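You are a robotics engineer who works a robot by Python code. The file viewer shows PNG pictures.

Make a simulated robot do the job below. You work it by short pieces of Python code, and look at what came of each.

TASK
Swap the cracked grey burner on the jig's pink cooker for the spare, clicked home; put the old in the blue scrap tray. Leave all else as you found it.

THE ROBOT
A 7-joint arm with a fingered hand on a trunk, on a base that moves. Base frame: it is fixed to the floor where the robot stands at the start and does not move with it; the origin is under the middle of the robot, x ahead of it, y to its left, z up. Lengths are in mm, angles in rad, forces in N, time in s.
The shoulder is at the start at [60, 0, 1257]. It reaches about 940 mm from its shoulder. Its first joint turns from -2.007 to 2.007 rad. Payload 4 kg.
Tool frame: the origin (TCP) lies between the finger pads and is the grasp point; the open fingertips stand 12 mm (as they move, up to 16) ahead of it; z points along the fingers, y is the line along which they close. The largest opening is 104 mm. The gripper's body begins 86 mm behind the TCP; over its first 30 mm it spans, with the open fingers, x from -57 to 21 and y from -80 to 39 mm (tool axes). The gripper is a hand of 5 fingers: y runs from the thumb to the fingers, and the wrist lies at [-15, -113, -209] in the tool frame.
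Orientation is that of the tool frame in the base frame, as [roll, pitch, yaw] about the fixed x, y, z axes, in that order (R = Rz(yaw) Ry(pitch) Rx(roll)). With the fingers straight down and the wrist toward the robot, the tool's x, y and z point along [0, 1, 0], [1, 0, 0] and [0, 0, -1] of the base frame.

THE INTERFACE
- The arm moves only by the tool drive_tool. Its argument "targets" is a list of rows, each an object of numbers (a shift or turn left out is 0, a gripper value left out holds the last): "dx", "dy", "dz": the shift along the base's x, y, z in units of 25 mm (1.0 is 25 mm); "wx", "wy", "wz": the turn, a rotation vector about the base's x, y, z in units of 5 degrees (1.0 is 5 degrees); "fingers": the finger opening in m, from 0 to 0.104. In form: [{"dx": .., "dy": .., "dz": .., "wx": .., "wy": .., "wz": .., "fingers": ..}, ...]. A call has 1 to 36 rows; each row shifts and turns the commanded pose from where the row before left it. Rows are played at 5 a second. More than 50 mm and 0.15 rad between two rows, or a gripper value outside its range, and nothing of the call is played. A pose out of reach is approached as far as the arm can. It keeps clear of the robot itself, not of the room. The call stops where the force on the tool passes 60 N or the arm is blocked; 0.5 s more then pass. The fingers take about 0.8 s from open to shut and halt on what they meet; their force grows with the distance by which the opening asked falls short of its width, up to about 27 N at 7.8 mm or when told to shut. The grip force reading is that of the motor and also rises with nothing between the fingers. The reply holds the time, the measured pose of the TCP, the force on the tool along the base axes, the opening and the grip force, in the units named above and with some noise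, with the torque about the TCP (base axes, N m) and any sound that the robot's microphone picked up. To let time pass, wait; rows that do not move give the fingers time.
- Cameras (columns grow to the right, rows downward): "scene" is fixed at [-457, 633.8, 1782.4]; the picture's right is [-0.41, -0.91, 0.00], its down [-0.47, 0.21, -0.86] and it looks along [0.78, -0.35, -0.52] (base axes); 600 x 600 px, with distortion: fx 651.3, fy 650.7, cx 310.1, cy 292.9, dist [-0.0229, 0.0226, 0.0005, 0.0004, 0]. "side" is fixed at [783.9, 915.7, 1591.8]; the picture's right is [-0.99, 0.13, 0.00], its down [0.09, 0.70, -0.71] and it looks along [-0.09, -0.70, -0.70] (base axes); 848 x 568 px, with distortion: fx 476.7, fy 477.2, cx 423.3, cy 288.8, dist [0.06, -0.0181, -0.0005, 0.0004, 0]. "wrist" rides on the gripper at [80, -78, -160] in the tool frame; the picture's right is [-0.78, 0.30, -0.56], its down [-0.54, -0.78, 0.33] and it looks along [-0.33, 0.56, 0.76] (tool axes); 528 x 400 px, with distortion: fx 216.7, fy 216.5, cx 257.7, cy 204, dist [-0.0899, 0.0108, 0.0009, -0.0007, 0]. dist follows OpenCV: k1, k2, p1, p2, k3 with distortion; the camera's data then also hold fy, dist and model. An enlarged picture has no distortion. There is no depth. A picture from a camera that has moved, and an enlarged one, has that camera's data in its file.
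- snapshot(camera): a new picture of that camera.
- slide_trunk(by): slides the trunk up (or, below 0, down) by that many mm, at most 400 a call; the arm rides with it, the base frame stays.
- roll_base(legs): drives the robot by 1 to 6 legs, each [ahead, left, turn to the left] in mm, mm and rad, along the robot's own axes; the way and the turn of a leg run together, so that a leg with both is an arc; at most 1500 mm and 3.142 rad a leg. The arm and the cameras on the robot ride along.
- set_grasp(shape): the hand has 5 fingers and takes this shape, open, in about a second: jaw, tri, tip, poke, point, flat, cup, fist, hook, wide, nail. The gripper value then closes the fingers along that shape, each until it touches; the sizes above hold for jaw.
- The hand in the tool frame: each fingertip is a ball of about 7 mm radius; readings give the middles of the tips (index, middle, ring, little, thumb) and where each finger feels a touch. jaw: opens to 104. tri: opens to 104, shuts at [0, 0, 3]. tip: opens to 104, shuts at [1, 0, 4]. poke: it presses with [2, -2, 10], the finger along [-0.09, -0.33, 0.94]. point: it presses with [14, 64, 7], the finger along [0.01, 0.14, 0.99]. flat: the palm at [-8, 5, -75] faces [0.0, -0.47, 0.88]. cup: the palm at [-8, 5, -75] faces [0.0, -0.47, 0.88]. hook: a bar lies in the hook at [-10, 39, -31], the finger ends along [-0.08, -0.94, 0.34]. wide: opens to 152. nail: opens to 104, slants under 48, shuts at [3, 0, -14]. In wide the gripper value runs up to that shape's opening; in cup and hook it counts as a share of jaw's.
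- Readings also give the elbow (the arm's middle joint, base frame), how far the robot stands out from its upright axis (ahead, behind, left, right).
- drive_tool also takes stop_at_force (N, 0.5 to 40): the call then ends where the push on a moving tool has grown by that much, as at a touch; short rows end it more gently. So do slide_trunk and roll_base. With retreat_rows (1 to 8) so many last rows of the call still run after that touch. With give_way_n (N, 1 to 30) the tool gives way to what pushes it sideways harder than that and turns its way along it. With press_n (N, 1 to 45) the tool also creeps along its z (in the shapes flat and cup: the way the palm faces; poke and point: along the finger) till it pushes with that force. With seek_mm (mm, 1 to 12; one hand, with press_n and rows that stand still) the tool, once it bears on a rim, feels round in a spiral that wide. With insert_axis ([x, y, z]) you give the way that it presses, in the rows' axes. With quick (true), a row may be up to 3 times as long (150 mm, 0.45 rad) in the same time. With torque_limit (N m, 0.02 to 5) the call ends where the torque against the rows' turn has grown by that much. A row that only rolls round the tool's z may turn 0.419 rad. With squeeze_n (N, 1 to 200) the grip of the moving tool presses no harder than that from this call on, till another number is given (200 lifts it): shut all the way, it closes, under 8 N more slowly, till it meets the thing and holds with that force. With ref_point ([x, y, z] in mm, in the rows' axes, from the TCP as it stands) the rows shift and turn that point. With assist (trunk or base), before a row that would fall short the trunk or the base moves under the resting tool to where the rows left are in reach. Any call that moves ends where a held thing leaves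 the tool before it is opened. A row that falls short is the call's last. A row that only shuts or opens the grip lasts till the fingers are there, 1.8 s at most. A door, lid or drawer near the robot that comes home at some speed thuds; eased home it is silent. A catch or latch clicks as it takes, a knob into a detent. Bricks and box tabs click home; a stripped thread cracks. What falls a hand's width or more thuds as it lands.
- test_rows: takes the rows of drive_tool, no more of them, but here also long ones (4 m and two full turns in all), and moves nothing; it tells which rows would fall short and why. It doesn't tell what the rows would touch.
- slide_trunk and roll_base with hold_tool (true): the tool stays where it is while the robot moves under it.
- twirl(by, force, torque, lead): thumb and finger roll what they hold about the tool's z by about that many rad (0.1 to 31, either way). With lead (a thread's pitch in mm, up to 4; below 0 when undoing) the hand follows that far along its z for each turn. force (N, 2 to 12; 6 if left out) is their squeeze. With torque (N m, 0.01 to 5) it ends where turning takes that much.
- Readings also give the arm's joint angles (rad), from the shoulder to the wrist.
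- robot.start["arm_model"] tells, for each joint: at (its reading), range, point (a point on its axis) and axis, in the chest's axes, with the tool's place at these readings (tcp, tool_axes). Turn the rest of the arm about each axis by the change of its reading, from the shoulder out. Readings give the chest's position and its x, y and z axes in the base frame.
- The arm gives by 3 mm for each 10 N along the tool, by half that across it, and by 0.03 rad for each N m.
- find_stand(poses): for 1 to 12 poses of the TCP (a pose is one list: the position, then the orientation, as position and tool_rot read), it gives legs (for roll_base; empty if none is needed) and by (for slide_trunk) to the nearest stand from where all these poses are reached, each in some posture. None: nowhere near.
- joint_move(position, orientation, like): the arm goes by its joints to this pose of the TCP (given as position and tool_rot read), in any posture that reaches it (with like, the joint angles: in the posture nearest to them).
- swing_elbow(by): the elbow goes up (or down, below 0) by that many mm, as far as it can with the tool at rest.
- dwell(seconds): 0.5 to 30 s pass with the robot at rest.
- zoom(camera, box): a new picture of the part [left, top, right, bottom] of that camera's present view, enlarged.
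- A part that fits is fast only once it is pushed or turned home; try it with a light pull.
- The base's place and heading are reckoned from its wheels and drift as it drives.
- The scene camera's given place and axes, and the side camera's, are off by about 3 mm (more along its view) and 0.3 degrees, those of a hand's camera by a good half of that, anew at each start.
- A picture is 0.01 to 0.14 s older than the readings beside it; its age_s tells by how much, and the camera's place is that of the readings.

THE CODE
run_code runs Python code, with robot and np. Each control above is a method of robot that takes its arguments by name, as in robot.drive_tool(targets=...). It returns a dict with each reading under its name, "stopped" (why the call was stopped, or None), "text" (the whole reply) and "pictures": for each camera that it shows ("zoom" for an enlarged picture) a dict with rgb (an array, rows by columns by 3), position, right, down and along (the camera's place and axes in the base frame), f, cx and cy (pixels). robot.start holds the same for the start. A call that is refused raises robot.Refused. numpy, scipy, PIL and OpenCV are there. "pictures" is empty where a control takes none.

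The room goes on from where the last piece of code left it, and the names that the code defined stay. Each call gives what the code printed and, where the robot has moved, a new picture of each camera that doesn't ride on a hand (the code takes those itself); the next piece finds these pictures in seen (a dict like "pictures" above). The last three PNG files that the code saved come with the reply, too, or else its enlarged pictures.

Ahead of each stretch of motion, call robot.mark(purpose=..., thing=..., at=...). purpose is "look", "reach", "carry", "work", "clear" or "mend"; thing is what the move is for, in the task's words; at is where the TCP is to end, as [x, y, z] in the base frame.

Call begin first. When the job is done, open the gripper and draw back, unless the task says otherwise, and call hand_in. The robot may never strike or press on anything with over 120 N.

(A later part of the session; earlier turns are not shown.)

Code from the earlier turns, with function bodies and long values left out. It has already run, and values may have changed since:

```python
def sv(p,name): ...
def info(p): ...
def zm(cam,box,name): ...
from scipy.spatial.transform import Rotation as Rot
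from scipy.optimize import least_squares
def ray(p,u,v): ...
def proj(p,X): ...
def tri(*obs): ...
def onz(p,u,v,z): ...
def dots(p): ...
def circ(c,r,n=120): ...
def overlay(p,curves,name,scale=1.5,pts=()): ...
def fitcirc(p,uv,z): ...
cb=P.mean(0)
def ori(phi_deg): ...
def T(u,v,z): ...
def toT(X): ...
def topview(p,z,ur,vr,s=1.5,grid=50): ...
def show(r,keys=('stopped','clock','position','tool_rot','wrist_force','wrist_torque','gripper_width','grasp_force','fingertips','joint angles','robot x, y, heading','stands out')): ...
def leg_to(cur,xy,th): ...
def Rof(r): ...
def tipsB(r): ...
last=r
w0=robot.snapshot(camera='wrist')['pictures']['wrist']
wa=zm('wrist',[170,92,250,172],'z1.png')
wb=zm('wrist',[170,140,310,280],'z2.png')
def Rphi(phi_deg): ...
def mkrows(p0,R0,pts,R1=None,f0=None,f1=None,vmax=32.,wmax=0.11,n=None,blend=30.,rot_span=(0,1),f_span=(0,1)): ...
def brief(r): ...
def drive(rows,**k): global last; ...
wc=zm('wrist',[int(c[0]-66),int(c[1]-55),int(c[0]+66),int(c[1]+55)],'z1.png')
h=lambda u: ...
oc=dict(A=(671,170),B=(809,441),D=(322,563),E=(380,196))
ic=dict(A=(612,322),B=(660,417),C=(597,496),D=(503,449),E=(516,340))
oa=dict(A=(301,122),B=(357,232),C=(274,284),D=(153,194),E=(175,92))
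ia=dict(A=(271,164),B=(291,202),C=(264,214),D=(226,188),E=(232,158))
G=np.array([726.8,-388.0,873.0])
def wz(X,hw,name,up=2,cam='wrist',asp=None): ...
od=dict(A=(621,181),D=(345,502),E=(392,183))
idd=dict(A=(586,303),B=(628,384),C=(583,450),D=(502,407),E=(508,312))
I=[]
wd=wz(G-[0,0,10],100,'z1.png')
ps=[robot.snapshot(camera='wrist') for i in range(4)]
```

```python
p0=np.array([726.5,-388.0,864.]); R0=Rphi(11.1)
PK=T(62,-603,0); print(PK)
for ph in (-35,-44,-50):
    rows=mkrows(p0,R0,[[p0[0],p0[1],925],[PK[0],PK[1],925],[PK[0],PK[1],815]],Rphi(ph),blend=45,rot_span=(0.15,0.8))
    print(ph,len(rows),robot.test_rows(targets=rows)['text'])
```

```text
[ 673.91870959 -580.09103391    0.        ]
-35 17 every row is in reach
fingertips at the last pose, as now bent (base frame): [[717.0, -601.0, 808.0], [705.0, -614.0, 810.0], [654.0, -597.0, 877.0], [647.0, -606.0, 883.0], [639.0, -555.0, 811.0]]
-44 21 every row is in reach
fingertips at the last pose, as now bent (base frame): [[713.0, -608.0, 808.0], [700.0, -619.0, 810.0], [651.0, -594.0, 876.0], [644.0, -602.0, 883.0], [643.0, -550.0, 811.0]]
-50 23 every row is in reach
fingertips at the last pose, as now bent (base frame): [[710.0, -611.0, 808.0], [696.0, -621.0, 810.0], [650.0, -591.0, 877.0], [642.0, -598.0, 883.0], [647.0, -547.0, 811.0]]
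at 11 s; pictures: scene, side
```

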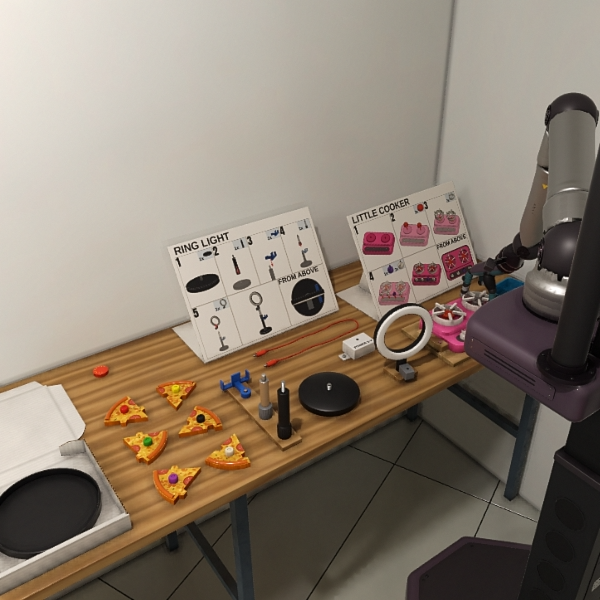

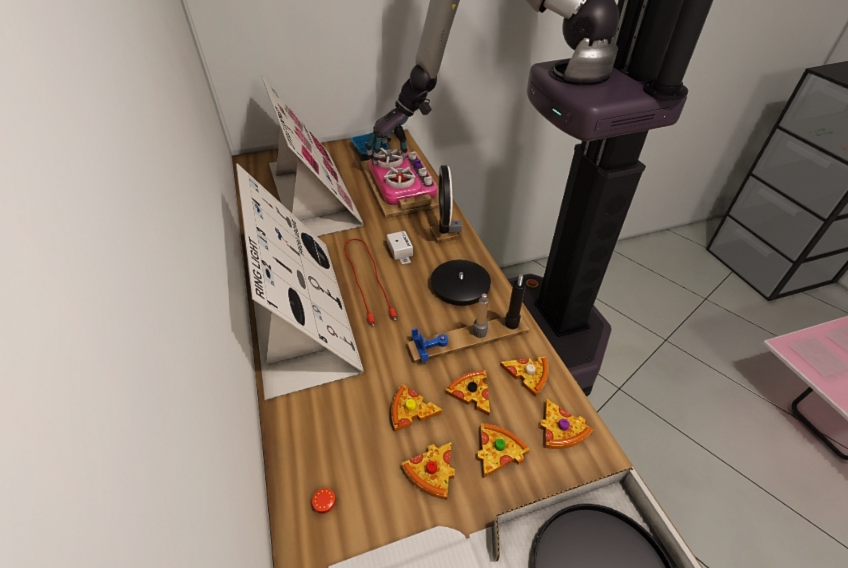

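```python
robot.mark(purpose='carry',thing='white pan support',at=[674,-580,815])
r=drive([dict(dz=3/25),dict(dz=5/25),dict(dz=5/25),dict(dz=5/25),dict(dz=5/25),dict(dz=5/25)],stop_at_force=18)
wd2=wz(G+[0,0,10],100,'z1.png'); sd=wz(G+[0,0,0],36,'z2.png',1,'side')
```

```text
clock: 12.2
position: [725.6, -388.7, 889.5]
tool_rot: [-3.139, -0.003, 1.765]
wrist_force: [0.6, 0.0, -0.3]
wrist_torque: [0.0, 0.0, 0.0]
gripper_width: 82.7
grasp_force: 19.8
fingertips: [[7.6, 47.1, 5.8], [-9.3, 44.6, 4.5], [-24.3, -3.9, -65.9], [-36.5, -5.7, -69.6], [1.5, -43.4, 4.5]]
touch: [[8.4, 40.5, -3.0], [-8.3, 40.9, 4.1], -, -, [0.9, -38.4, 3.8]]
joint angles: [0.859, 1.045, 0.08, 1.784, 1.918, 0.415, -2.681]
joints allow a turn about the tool's z of: [6.283, -2.967]
at 12 s; pictures: scene, side, z1.png, z2.png
```

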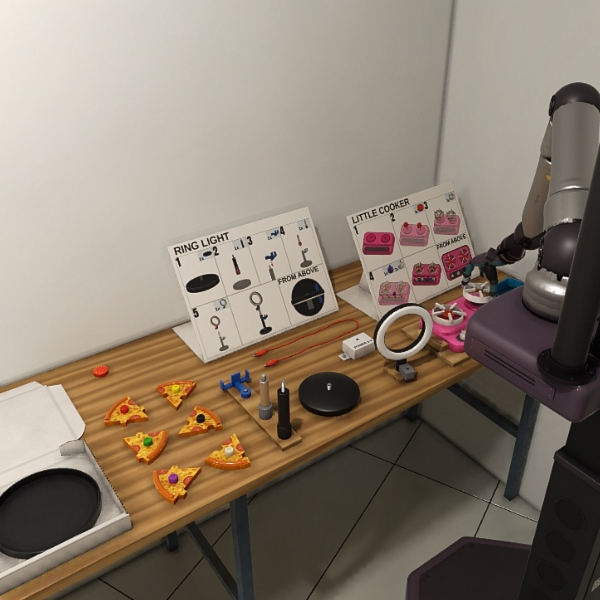

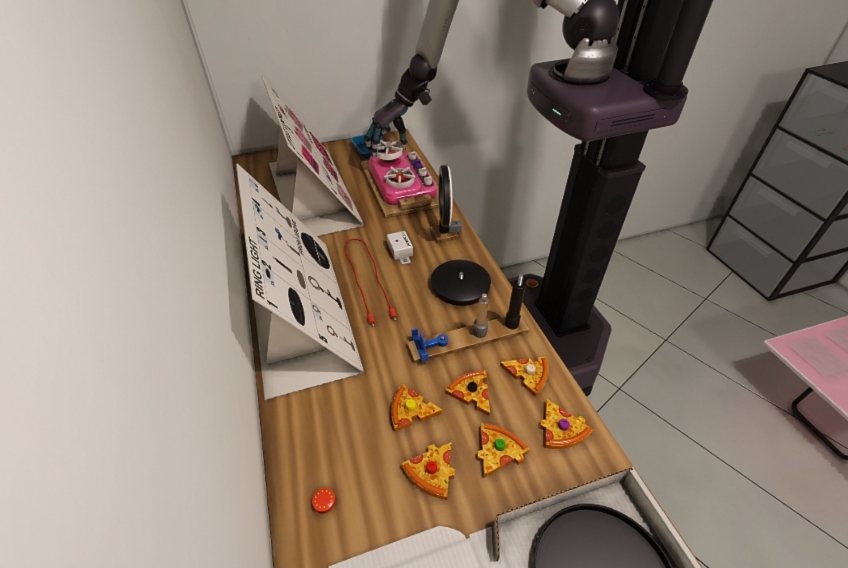

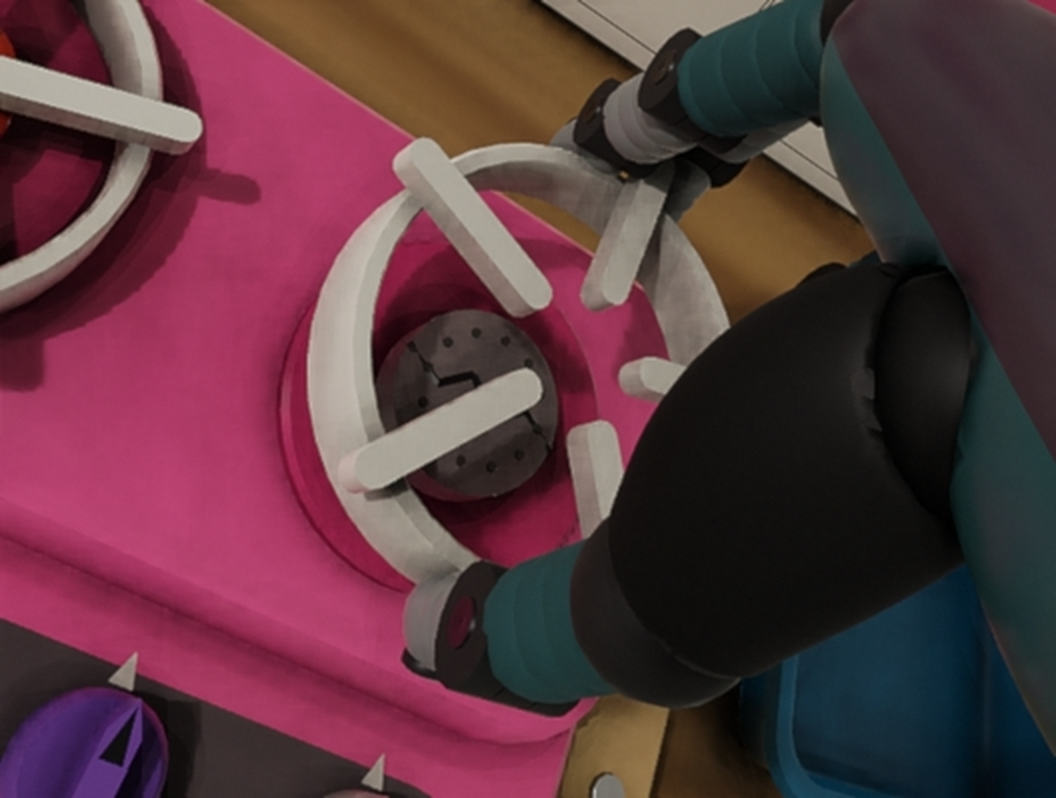

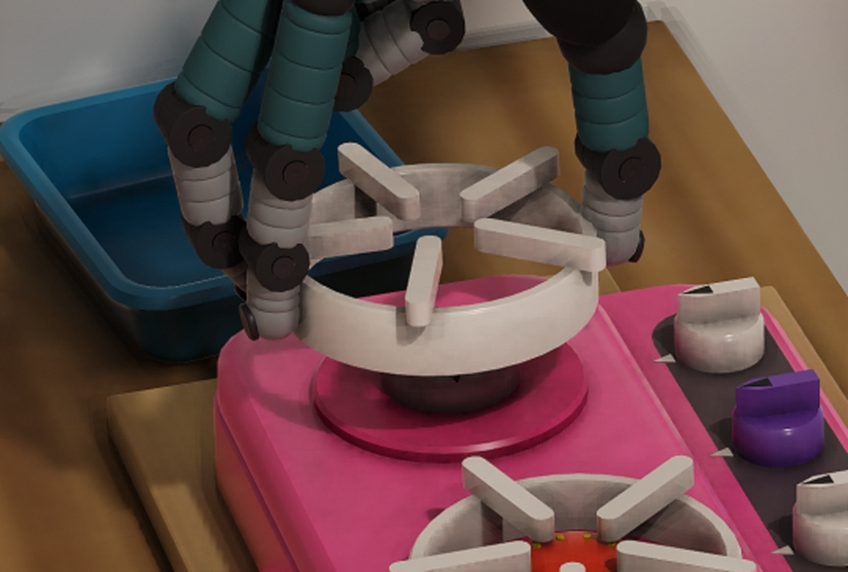

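```python
p0=np.array([726.0,-388.5,890.5]); 
rows=mkrows(p0,Rof(last),[[p0[0]-4,p0[1]-14,915],[PK[0],PK[1],910],[PK[0],PK[1],832]],Rphi(-48),blend=45,rot_span=(0.05,0.85),wmax=0.13)
print(len(rows)); r=drive(rows)
we=wz([PK[0],PK[1],810],130,'z1.png'); sd=wz([PK[0],PK[1],810],50,'z2.png',1,'side')
```

```text
15
clock: 15.7
position: [674.7, -581.1, 833.3]
tool_rot: [3.14, 0.005, 0.737]
wrist_force: [-0.3, -0.5, -0.9]
wrist_torque: [-0.04, -0.03, 0.0]
gripper_width: 82.9
grasp_force: 20.2
fingertips: [[7.6, 47.1, 5.8], [-9.3, 44.6, 4.5], [-24.3, -3.9, -65.9], [-36.5, -5.7, -69.6], [-0.5, -43.3, 4.3]]
touch: [[8.6, 41.1, -3.1], [-8.4, 40.6, 3.9], -, -, [0.8, -37.8, 3.8]]
joint angles: [0.625, 1.304, -0.456, 1.604, 2.665, 0.408, -2.218]
joints allow a turn about the tool's z of: [5.934, -2.967]
at 16 s; pictures: scene, side, z1.png, z2.png
```

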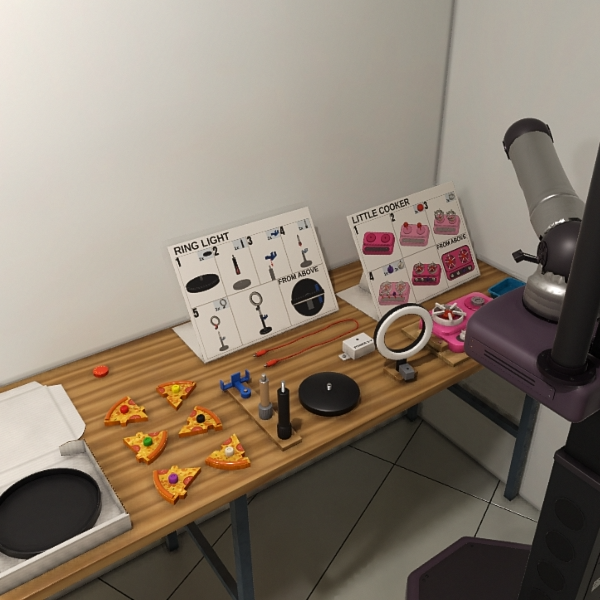

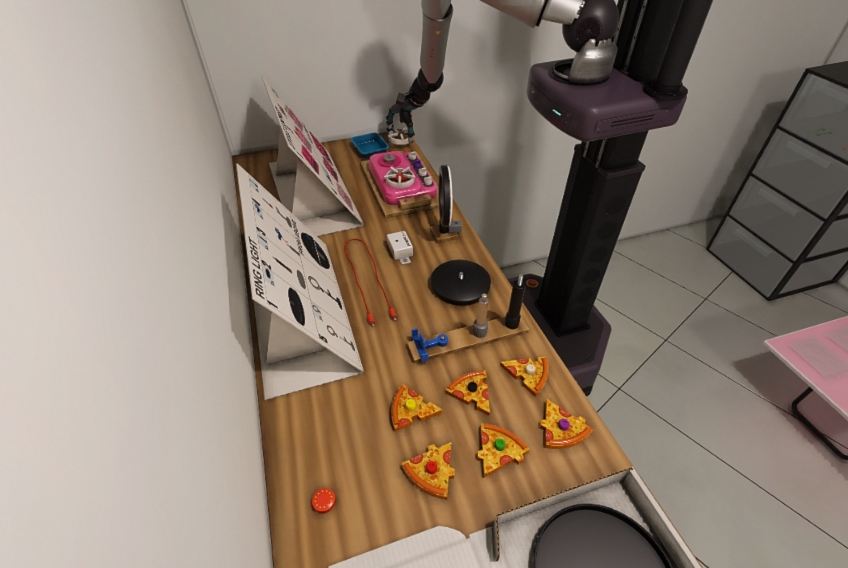

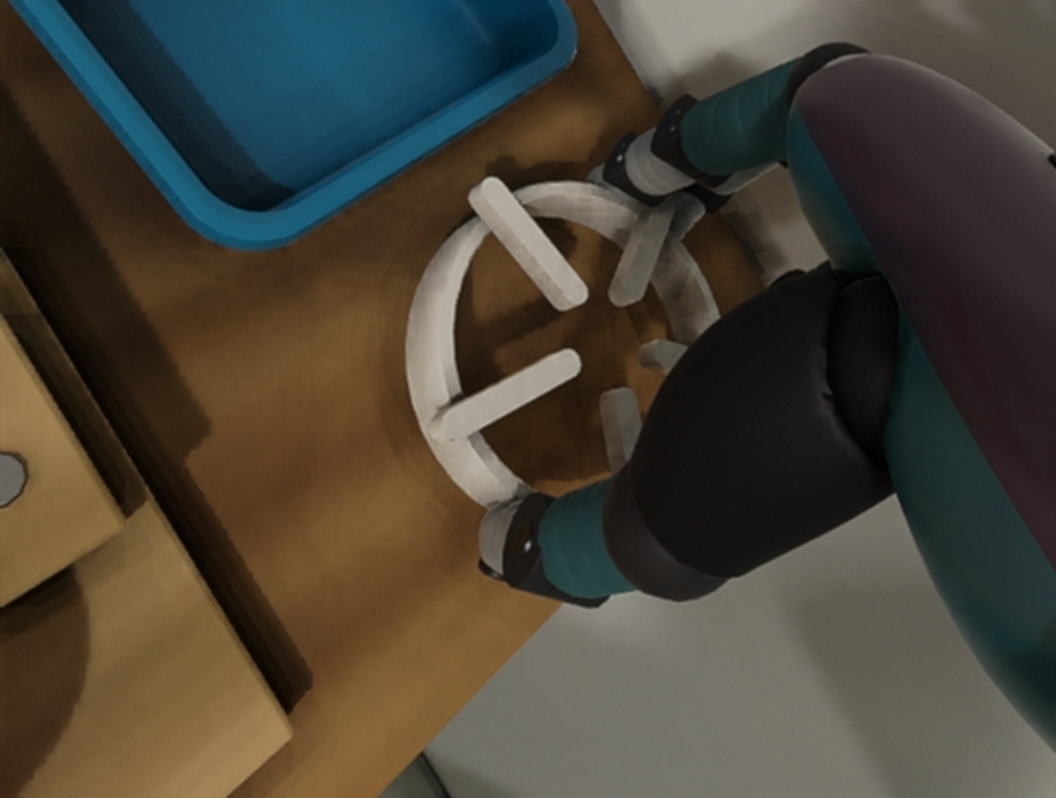

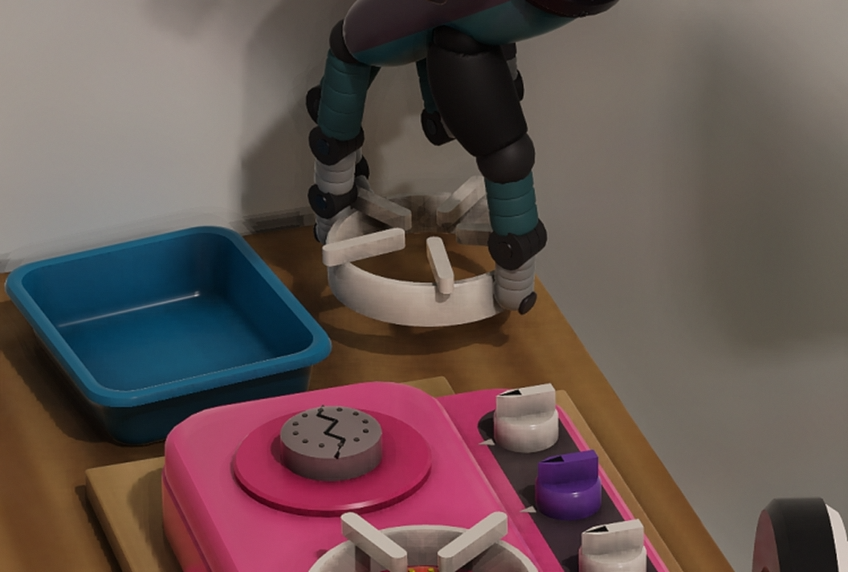

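```python
print('edge',[toT(onz(we,*h(u),800)) for u in [(380,797),(470,700),(560,603)]])
print('tray front',[toT(onz(we,*h(u),827)) for u in [(300,232),(430,155),(560,72)]])
print('tcp',toT(last['position']))
e=toT(onz(we,*h((470,700)),800))[0]
assert e<16
r=drive([dict(dz=-5/25)]*2+[dict(dz=-2.5/25)]*8,stop_at_force=3)
```

```text
edge [array([  11.7, -527.3,  800. ]), array([  12.5, -551.9,  800. ]), array([  13.5, -581.9,  800. ])]
tray front [array([ 120. , -562.2,  827. ]), array([ 124. , -598.7,  827. ]), array([ 131. , -648.1,  827. ])]
tcp [  62.6 -604.1  833.3]
clock: 17.9
position: [674.1, -580.5, 813.8]
tool_rot: [-3.141, 0.005, 0.737]
wrist_force: [0.8, -0.6, 1.3]
wrist_torque: [0.05, 0.06, 0.0]
gripper_width: 82.9
grasp_force: 20.0
fingertips: [[7.6, 47.1, 5.8], [-9.3, 44.6, 4.5], [-24.3, -3.9, -65.9], [-36.5, -5.7, -69.6], [-0.5, -43.3, 4.3]]
touch: [[8.3, 40.9, -2.9], [-7.7, 40.9, 3.7], -, -, [1.2, -37.9, 2.6]]
joint angles: [0.616, 1.363, -0.468, 1.567, 2.686, 0.422, -2.204]
joints allow a turn about the tool's z of: [2.793, -2.793]
stopped in row 9: the force on the tool changed by as much as was asked; the commanded pose now lies on the row's line, as far along as the tool got
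at 18 s; pictures: scene, side
```

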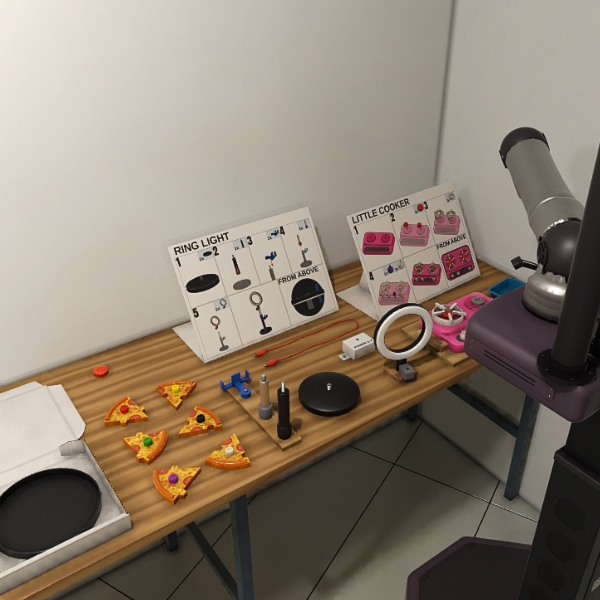

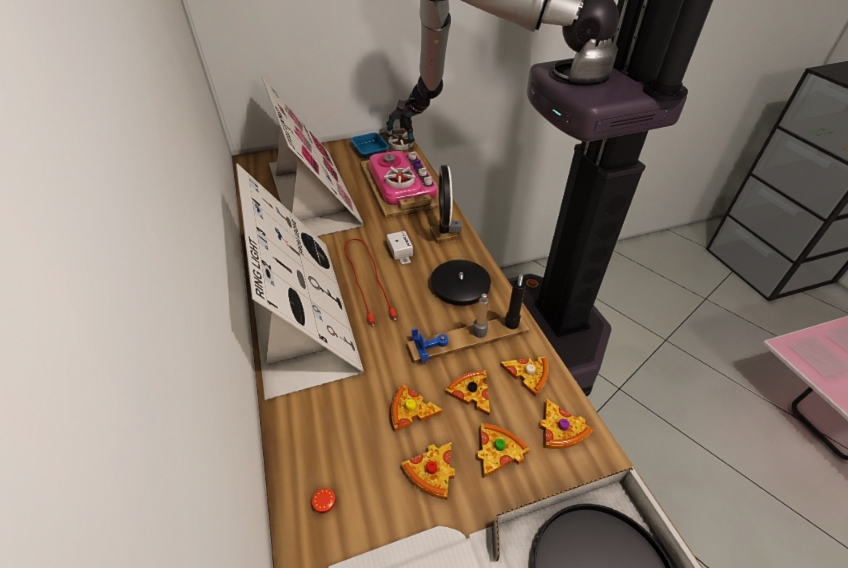

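```python
sb1=zm('side',[374,148,404,170],'z1.png'); print(info(sb1))
sc1=zm('scene',[458,282,498,322],'z2.png')
```

```text
{'position': [783.9, 915.7, 1591.8], 'right': [-0.9921, 0.1252, 0.0], 'down': [0.0883, 0.6993, -0.7093], 'along': [-0.0888, -0.7038, -0.7049], 'f': 7690.5, 'cx': 975.1, 'cy': 2366.6, 'age_s': 0.097}
at 18 s; pictures: z1.png, z2.png
```

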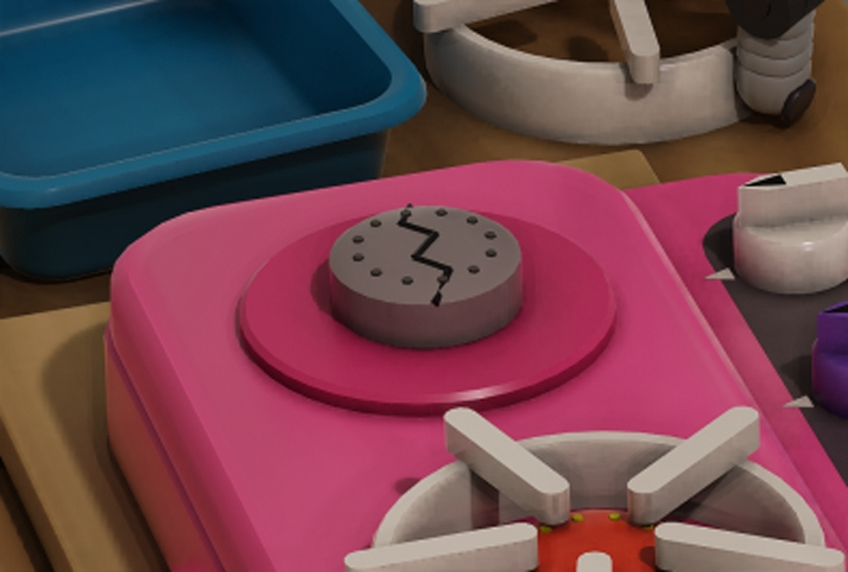

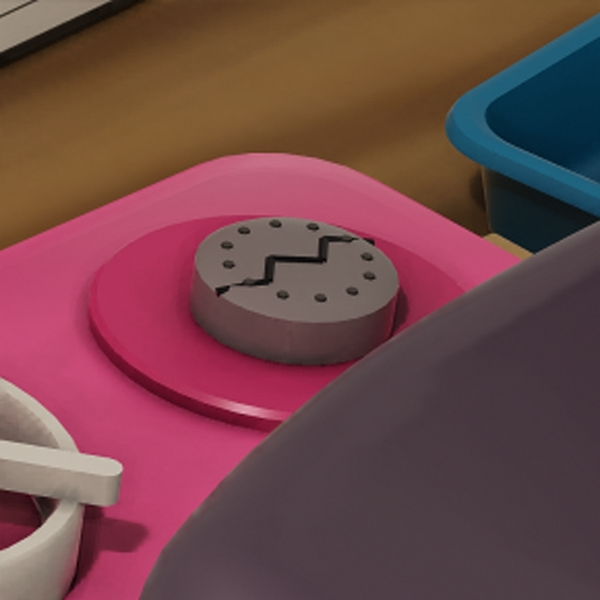

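```python
def fitzr(p,uv,c):
    def res(q):
        P=np.array([onz2(p,u,v,q[0]) for u,v in uv]); return np.hypot(P[:,0]-c[0],P[:,1]-c[1])-q[1]
    r=least_squares(res,[850,20]); return r.x.round(2),np.abs(r.fun).max().round(2)
def onz2(p,u,v,z):
    o,d=ray(p,u,v); return o+d*(z-o[2])/d[2]
print('burner top edge',fitzr(sb1,[(330,256),(350,287),(424,304),(495,289),(521,255)],cb))
print('burner bottom',fitzr(sb1,[(331,303),(352,331),(424,348),(492,333),(522,300)],cb))
print('disc top',fitzr(sb1,[(243,310),(290,378),(424,403),(555,378),(613,308)],cb))
print('disc bottom',fitzr(sb1,[(240,322),(290,389),(424,415),(555,389),(616,318)],cb))
print('dots',fitzr(sb1,[(358,239),(357,257),(376,272),(407,280),(473,269),(491,253),(491,235),(472,220),(441,212),(376,223)],cb))
overlay(sb1,[(circ([cb[0],cb[1],852.3],18),'yellow'),(circ([cb[0],cb[1],843],18),'cyan'),(circ([cb[0],cb[1],843],35),'lime'),(circ([cb[0],cb[1],840],35.3),'white')],'z1.png')
```

```text
burner top edge (array([852.83,  18.01]), np.float64(0.34))
burner bottom (array([843.85,  18.1 ]), np.float64(0.34))
disc top (array([841.87,  35.14]), np.float64(0.64))
disc bottom (array([839.84,  35.69]), np.float64(0.36))
dots (array([854.79,  12.88]), np.float64(0.4))
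at 18 s; pictures: z1.png
```

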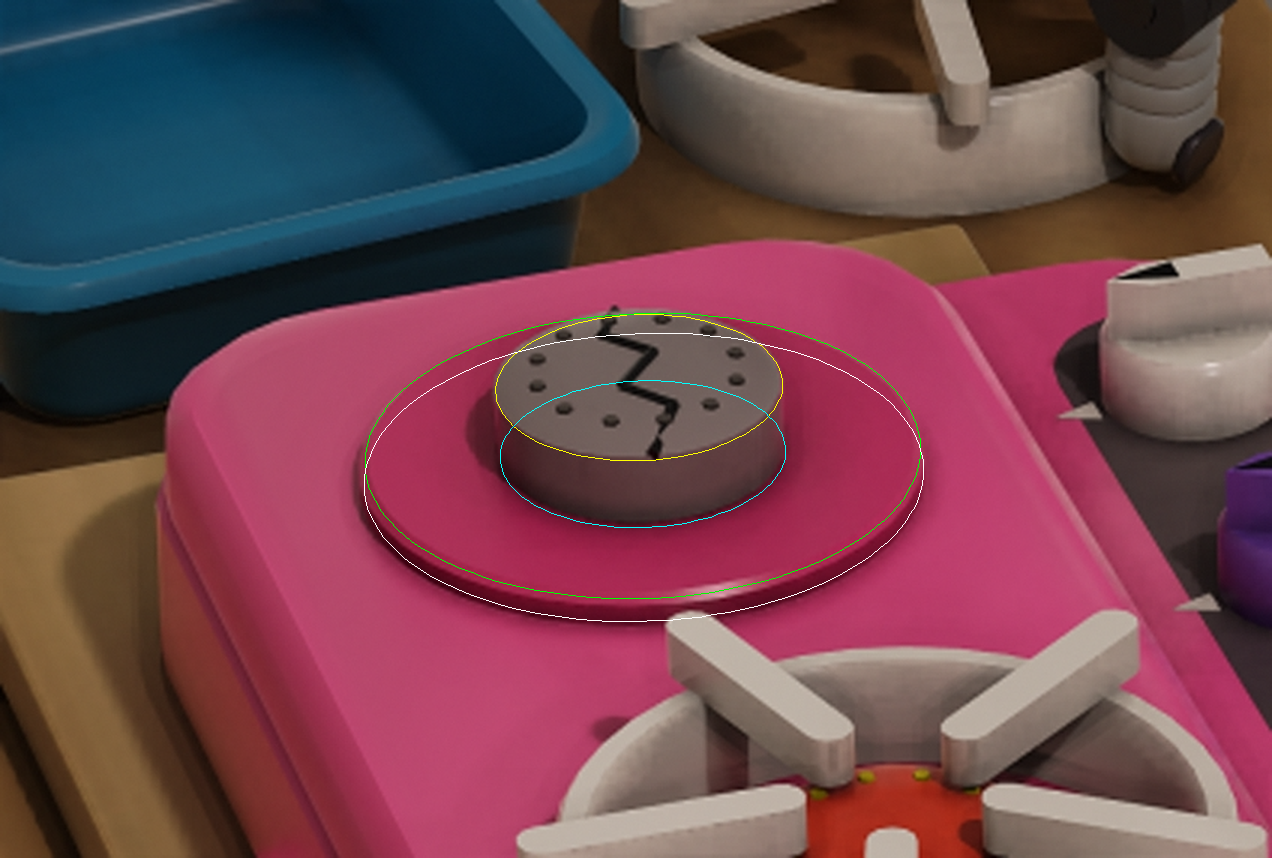

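```python
robot.mark(purpose='clear',thing='white pan support',at=[674,-580,814])
r=drive([dict(fingers=0.090),dict(fingers=0.098),dict()])
pk_rel=dict(pos=np.array(r['position']),R=Rof(r))
wpk=wz([PK[0],PK[1],815],100,'z3.png')
B=np.array([726.5,-388.0,865.5])
robot.mark(purpose='reach',thing='cracked grey burner',at=[726.5,-388,867])
p0=np.array([674.2,-580.5,813.8])
rows=mkrows(p0,Rof(last),[[p0[0],p0[1],912],[B[0]-3,B[1]-10,915],[B[0],B[1],888]],Rphi(11.0),f0=98,f1=52,blend=45,rot_span=(0.2,0.95),f_span=(0.25,0.8),wmax=0.135)
print(len(rows)); r=drive(rows)
wf=wz(B,66,'z1.png'); sd=wz(B,28,'z2.png',1,'side')
```

```text
clock: 19.5
position: [673.6, -580.4, 813.7]
tool_rot: [3.14, 0.005, 0.737]
wrist_force: [0.8, 0.4, -0.1]
mean force: [0.17, 0.02, 0.26]
wrist_torque: [0.0, 0.0, 0.01]
gripper_width: 96.7
grasp_force: 0.1
fingertips: [[8.9, 55.3, 4.5], [-9.5, 56.1, 4.6], [-25.5, -6.3, -55.6], [-36.0, -7.7, -62.4], [0.0, -56.9, 2.0]]
joint angles: [0.613, 1.365, -0.471, 1.569, 2.69, 0.428, -2.206]
joints allow a turn about the tool's z of: [2.793, -2.793]
16
clock: 23.2
position: [726.5, -386.4, 887.9]
tool_rot: [-3.14, -0.001, 1.758]
wrist_force: [-1.0, -0.2, 0.8]
wrist_torque: [-0.02, 0.01, 0.01]
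gripper_width: 52.0
grasp_force: 0.1
fingertips: [[8.9, 32.2, 4.7], [-8.8, 33.1, 3.5], [-24.6, -7.7, -55.3], [-36.0, -7.7, -62.4], [0.1, -33.4, 2.7]]
joint angles: [0.538, 1.08, -0.3, 1.787, 1.995, 0.675, -2.499]
joints allow a turn about the tool's z of: [6.283, -2.967]
at 23 s; pictures: scene, side, z3.png, z1.png, z2.png
```

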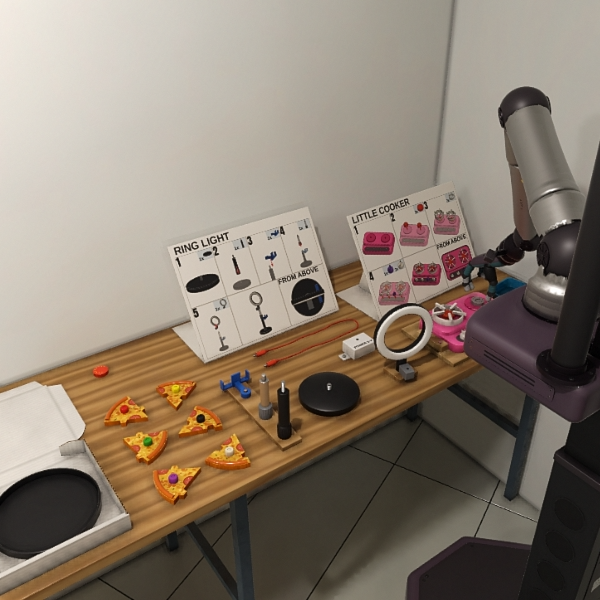

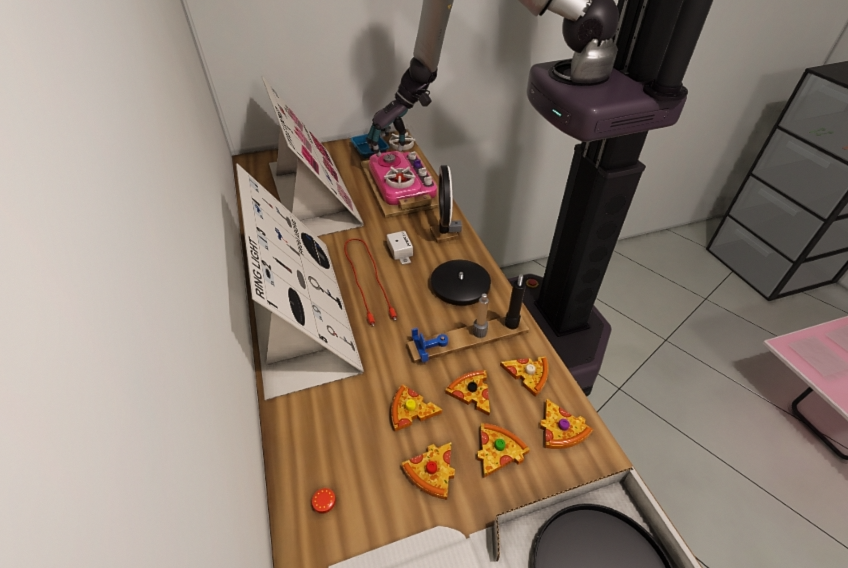

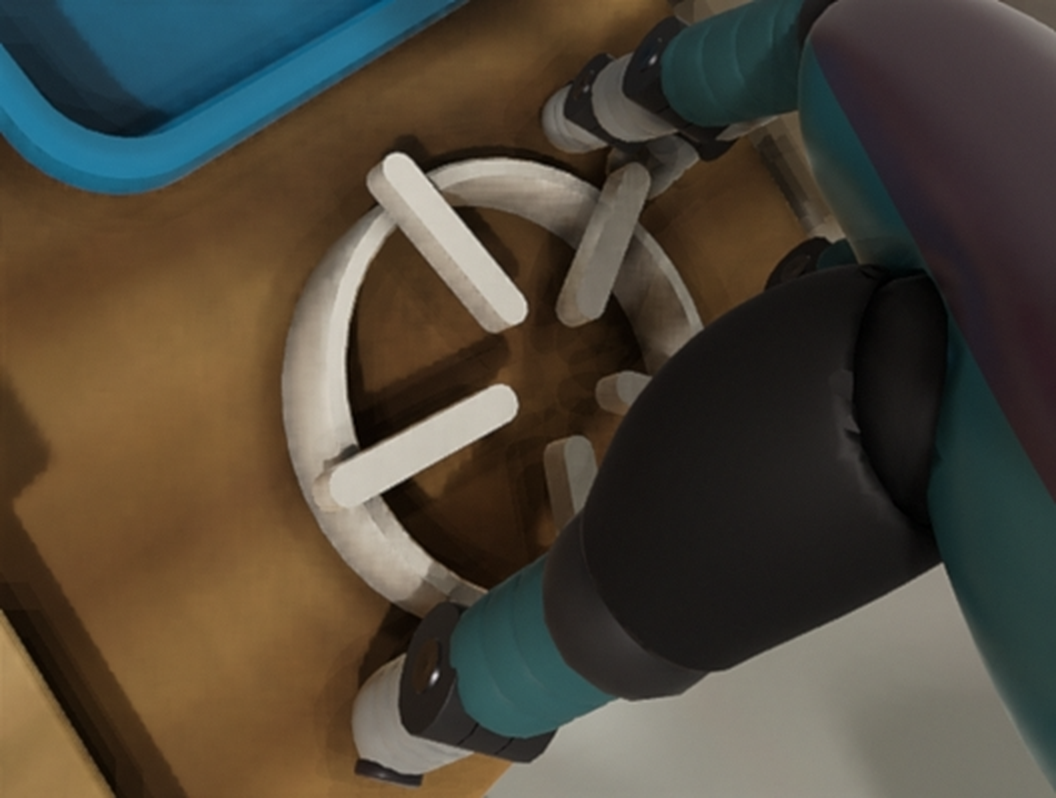

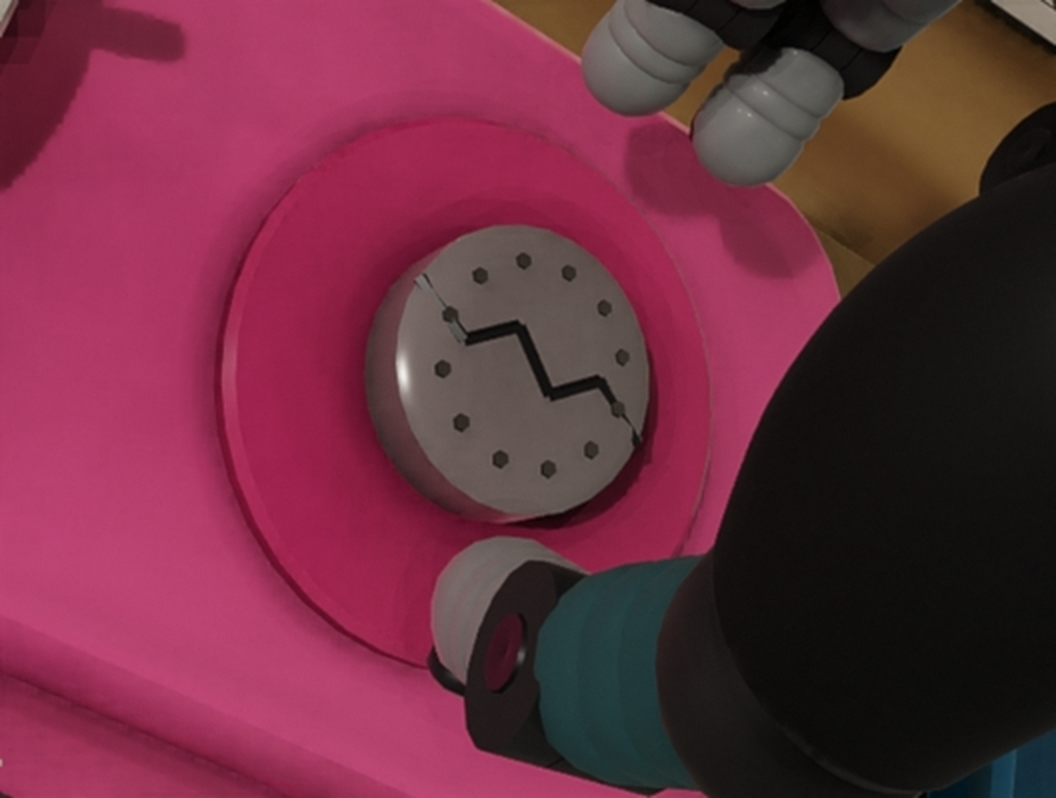

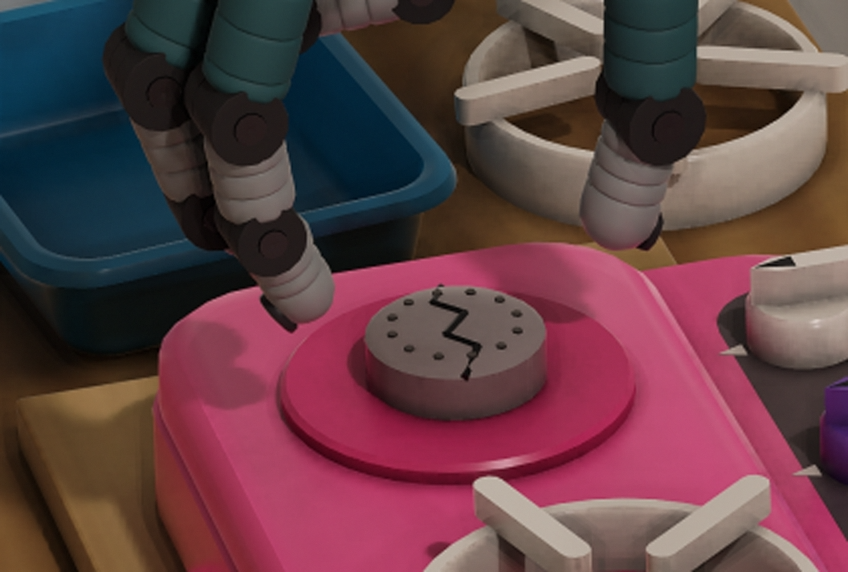

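```python
dg=[(523,260),(569,272),(604,308),(622,357),(618,409),(591,450),(548,468),(500,459),(461,422),(442,369),(450,314),(480,275)]
def fit_dots(p,uv,r0=12.9):
    def res(q):
        P=np.array([onz2(p,u,v,q[2]) for u,v in uv]); return np.hypot(P[:,0]-q[0],P[:,1]-q[1])-r0
    c=onz2(p,*np.mean(uv,0),p['position'][2]-180)
    r=least_squares(res,c); return r.x.round(2),np.abs(r.fun).max().round(2)
print(fit_dots(wf,[h(u) for u in dg])); print(fitcirc(wf,[h(u) for u in dg],865.5))
Bw=np.r_[fitcirc(wf,[h(u) for u in dg],865.5)[0][:2],865.5]
def shifted(p,X,uv):
    q=dict(p); d=np.array(uv)-proj(p,X)[0]; q['cx']=p['cx']+d[0]; q['cy']=p['cy']+d[1]; return q
sds=shifted(sd,Bw,proj(sd,[cb[0],cb[1],854.8])[0])
for nm,a,b in (('index',(637,62),(303,293)),('thumb',(500,606),(617,214))):
    X,e=tri((wf,*h(a)),(sds,*b)); print(nm,X,e,'tool',((X-last['position'])@Rof(last)).round(1))
print(tipsB(last).round(1))
print('ball r',55/2*np.linalg.norm(tipsB(last)[0]-wf['position'])/wf['f'],69/2*np.linalg.norm(tipsB(last)[4]-wf['position'])/wf['f'])
sx=zm('side',[368,132,410,162],'z1.png'); sy=zm('scene',[455,262,505,312],'z2.png')
```

```text
(array([ 728.74, -385.24,  866.  ]), np.float64(0.1))
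(array([ 729. , -385.4,   12.9]), np.float64(0.12))
index [ 759.4 -369.3  883.6] [0.7, 0.7] tool [10.7 35.5  4.3]
thumb [ 695.8 -389.5  884.5] [0.2, 0.2] tool [  2.7 -30.7   3.5]
[[ 756.5 -371.7  883.2]
 [ 760.7 -388.9  884.3]
 [ 723.6 -412.   943.2]
 [ 725.7 -423.2  950.3]
 [ 693.7 -392.5  885.3]]
ball r 6.847825362477833 7.630392808757643
at 23 s; pictures: z1.png, z2.png
```

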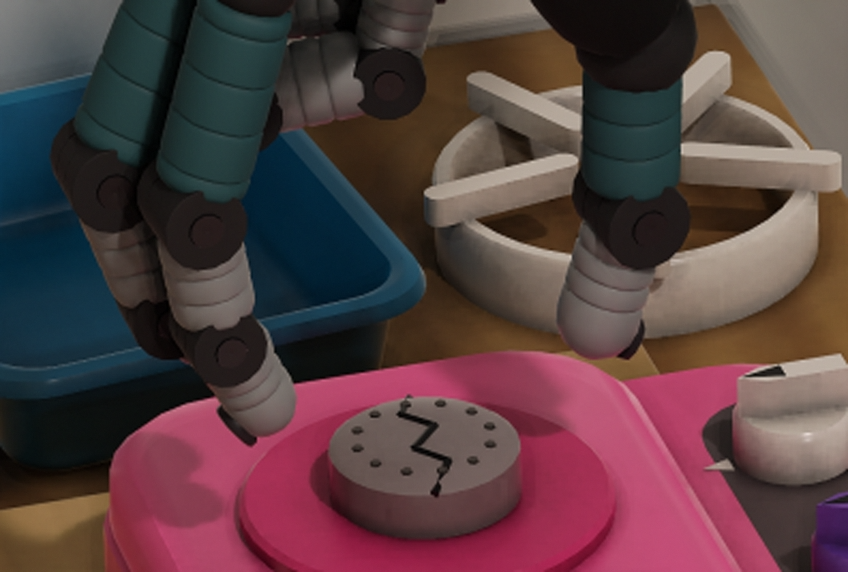

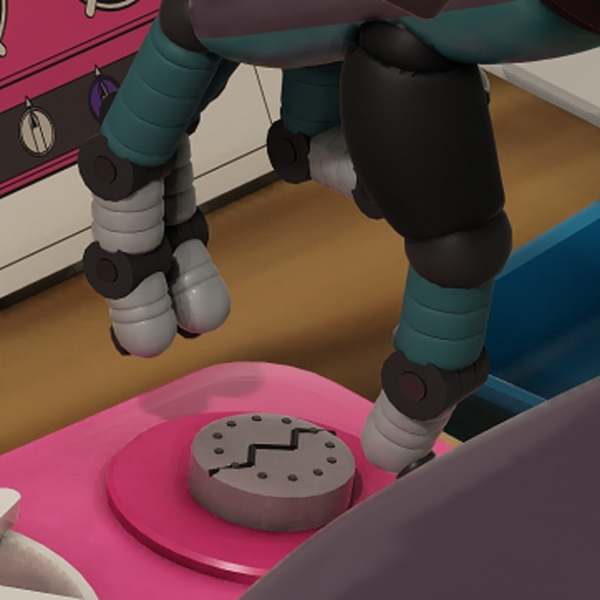

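```python
def Rtilt(phi,t=-1.3): 
    R=Rphi(phi); return Rot.from_rotvec(R[:,0]*np.radians(t)).as_matrix()@R
Rg=Rtilt(11.0); print((Rg@np.array([0,-30,0])).round(2))
robot.mark(purpose='reach',thing='cracked grey burner',at=[725.7,-388.2,865])
p0=np.array([726.5,-387.0,888.])
rows=mkrows(p0,Rof(last),[[725.7,-388.2,872]],Rg,n=4)
for q in rows: q['fingers']=0.046
rows+= [dict(dz=-1.5/25)]*8
r=drive(rows,stop_at_force=2.5)
print(tipsB(last).round(1))
wf2=wz(B,66,'z1.png'); sx=zm('side',[368,138,410,168],'z2.png')
```

```text
[-29.44  -5.72  -0.68]
clock: 25.9
position: [725.1, -389.1, 865.6]
tool_rot: [3.124, 0.003, 1.762]
wrist_force: [-0.2, -0.1, 0.6]
wrist_torque: [0.02, 0.01, -0.01]
gripper_width: 46.6
grasp_force: 0.1
fingertips: [[8.9, 30.5, 3.5], [-8.4, 29.2, 4.2], [-24.6, -7.7, -55.3], [-36.0, -7.7, -62.4], [-0.3, -31.2, 3.2]]
touch: [-, -, -, -, [0.0, -33.2, 10.1]]
joint angles: [0.548, 1.148, -0.297, 1.765, 2.075, 0.712, -2.578]
joints allow a turn about the tool's z of: [0.698, -2.967]
stopped in row 11: the force on the tool changed by as much as was asked; the commanded pose now lies on the row's line, as far along as the tool got
[[ 753.4 -374.6  862.6]
 [ 755.4 -391.8  861.9]
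 [ 721.2 -414.7  920.8]
 [ 723.3 -425.9  928. ]
 [ 694.6 -395.3  861.9]]
at 26 s; pictures: scene, side, z1.png, z2.png
```

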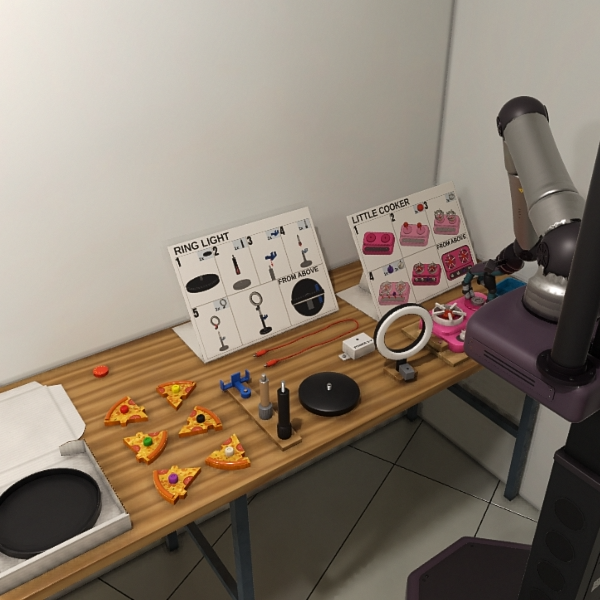

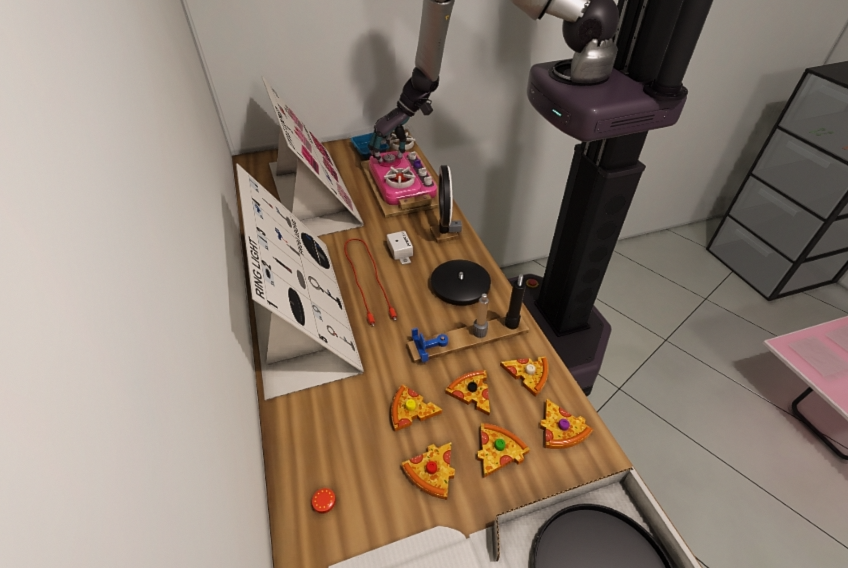

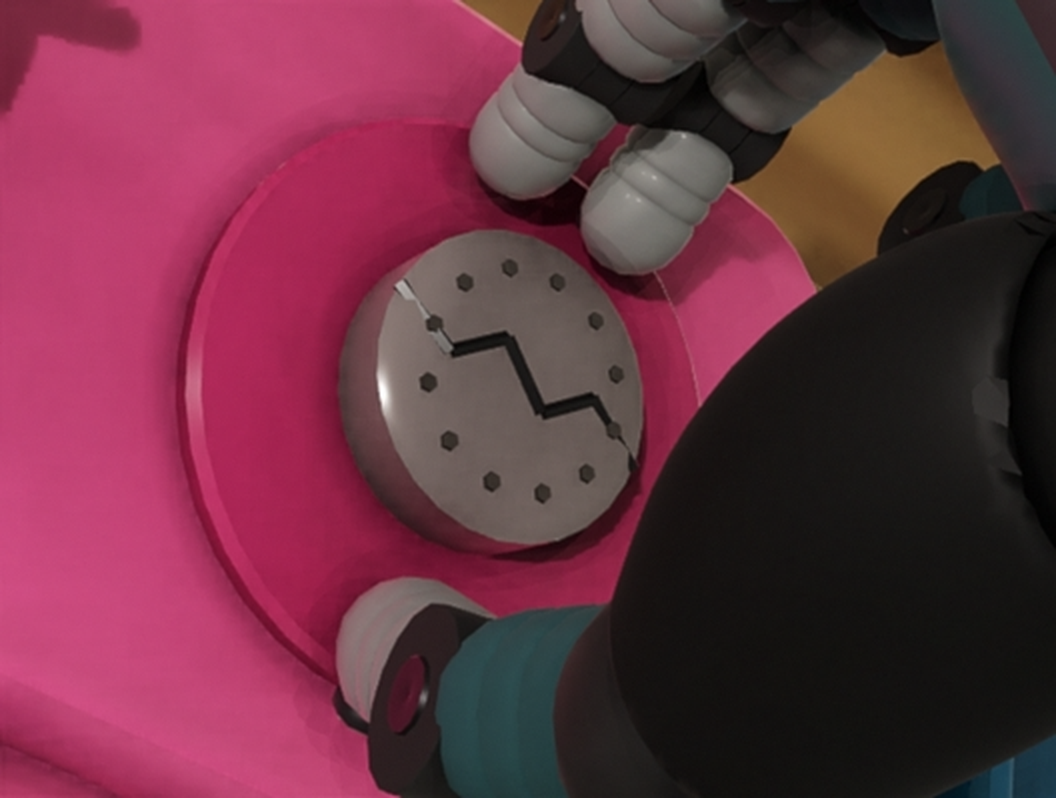

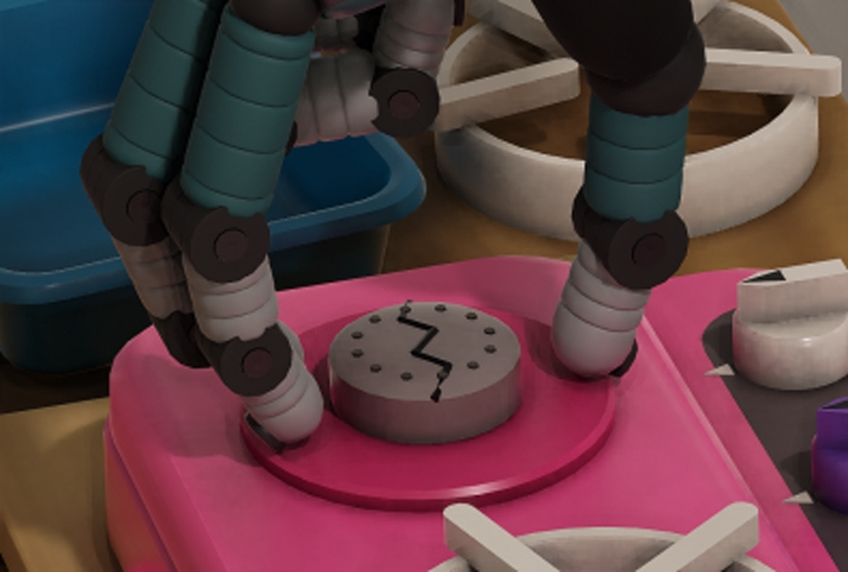

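```python
dg2=[(510,268),(557,282),(596,320),(616,374),(613,430),(587,473),(542,493),(491,481),(449,440),(428,382),(434,323),(465,283)]
X,e=fit_dots(wf2,[h(u) for u in dg2]); print(X,e,'tool',((X-last['position'])@Rof(last)).round(1))
r=drive([dict(fingers=0.0),dict(),dict()],squeeze_n=25,press_n=2)
print(tipsB(last).round(1))
wf3=wz(B,66,'z1.png'); sx=zm('side',[368,138,410,168],'z2.png')
```

```text
[ 727.43 -386.48  865.71] 0.12 tool [ 2.1  2.8 -0.1]
clock: 27.8
position: [725.4, -388.2, 866.5]
tool_rot: [3.123, 0.003, 1.762]
wrist_force: [3.1, 0.3, 2.9]
mean force: [1.84, 0.06, 1.99]
wrist_torque: [0.03, -0.03, 0.03]
gripper_width: 26.4
grasp_force: 25.1
fingertips: [[10.4, 19.9, 4.2], [-9.6, 20.9, 3.3], [-24.8, -7.0, -62.7], [-36.2, -6.9, -68.3], [0.9, -22.4, 2.5]]
touch: [[7.8, 15.6, 4.0], [-7.9, 16.7, 3.0], -, -, [0.3, -17.1, 2.4]]
joint angles: [0.548, 1.147, -0.297, 1.766, 2.075, 0.716, -2.58]
joints allow a turn about the tool's z of: [0.698, -2.967]
[[ 743.  -374.2  862.6]
 [ 747.8 -393.7  863.6]
 [ 722.1 -413.9  929.1]
 [ 724.2 -425.1  934.8]
 [ 703.3 -391.6  863.6]]
at 28 s; pictures: scene, side, z1.png, z2.png
```

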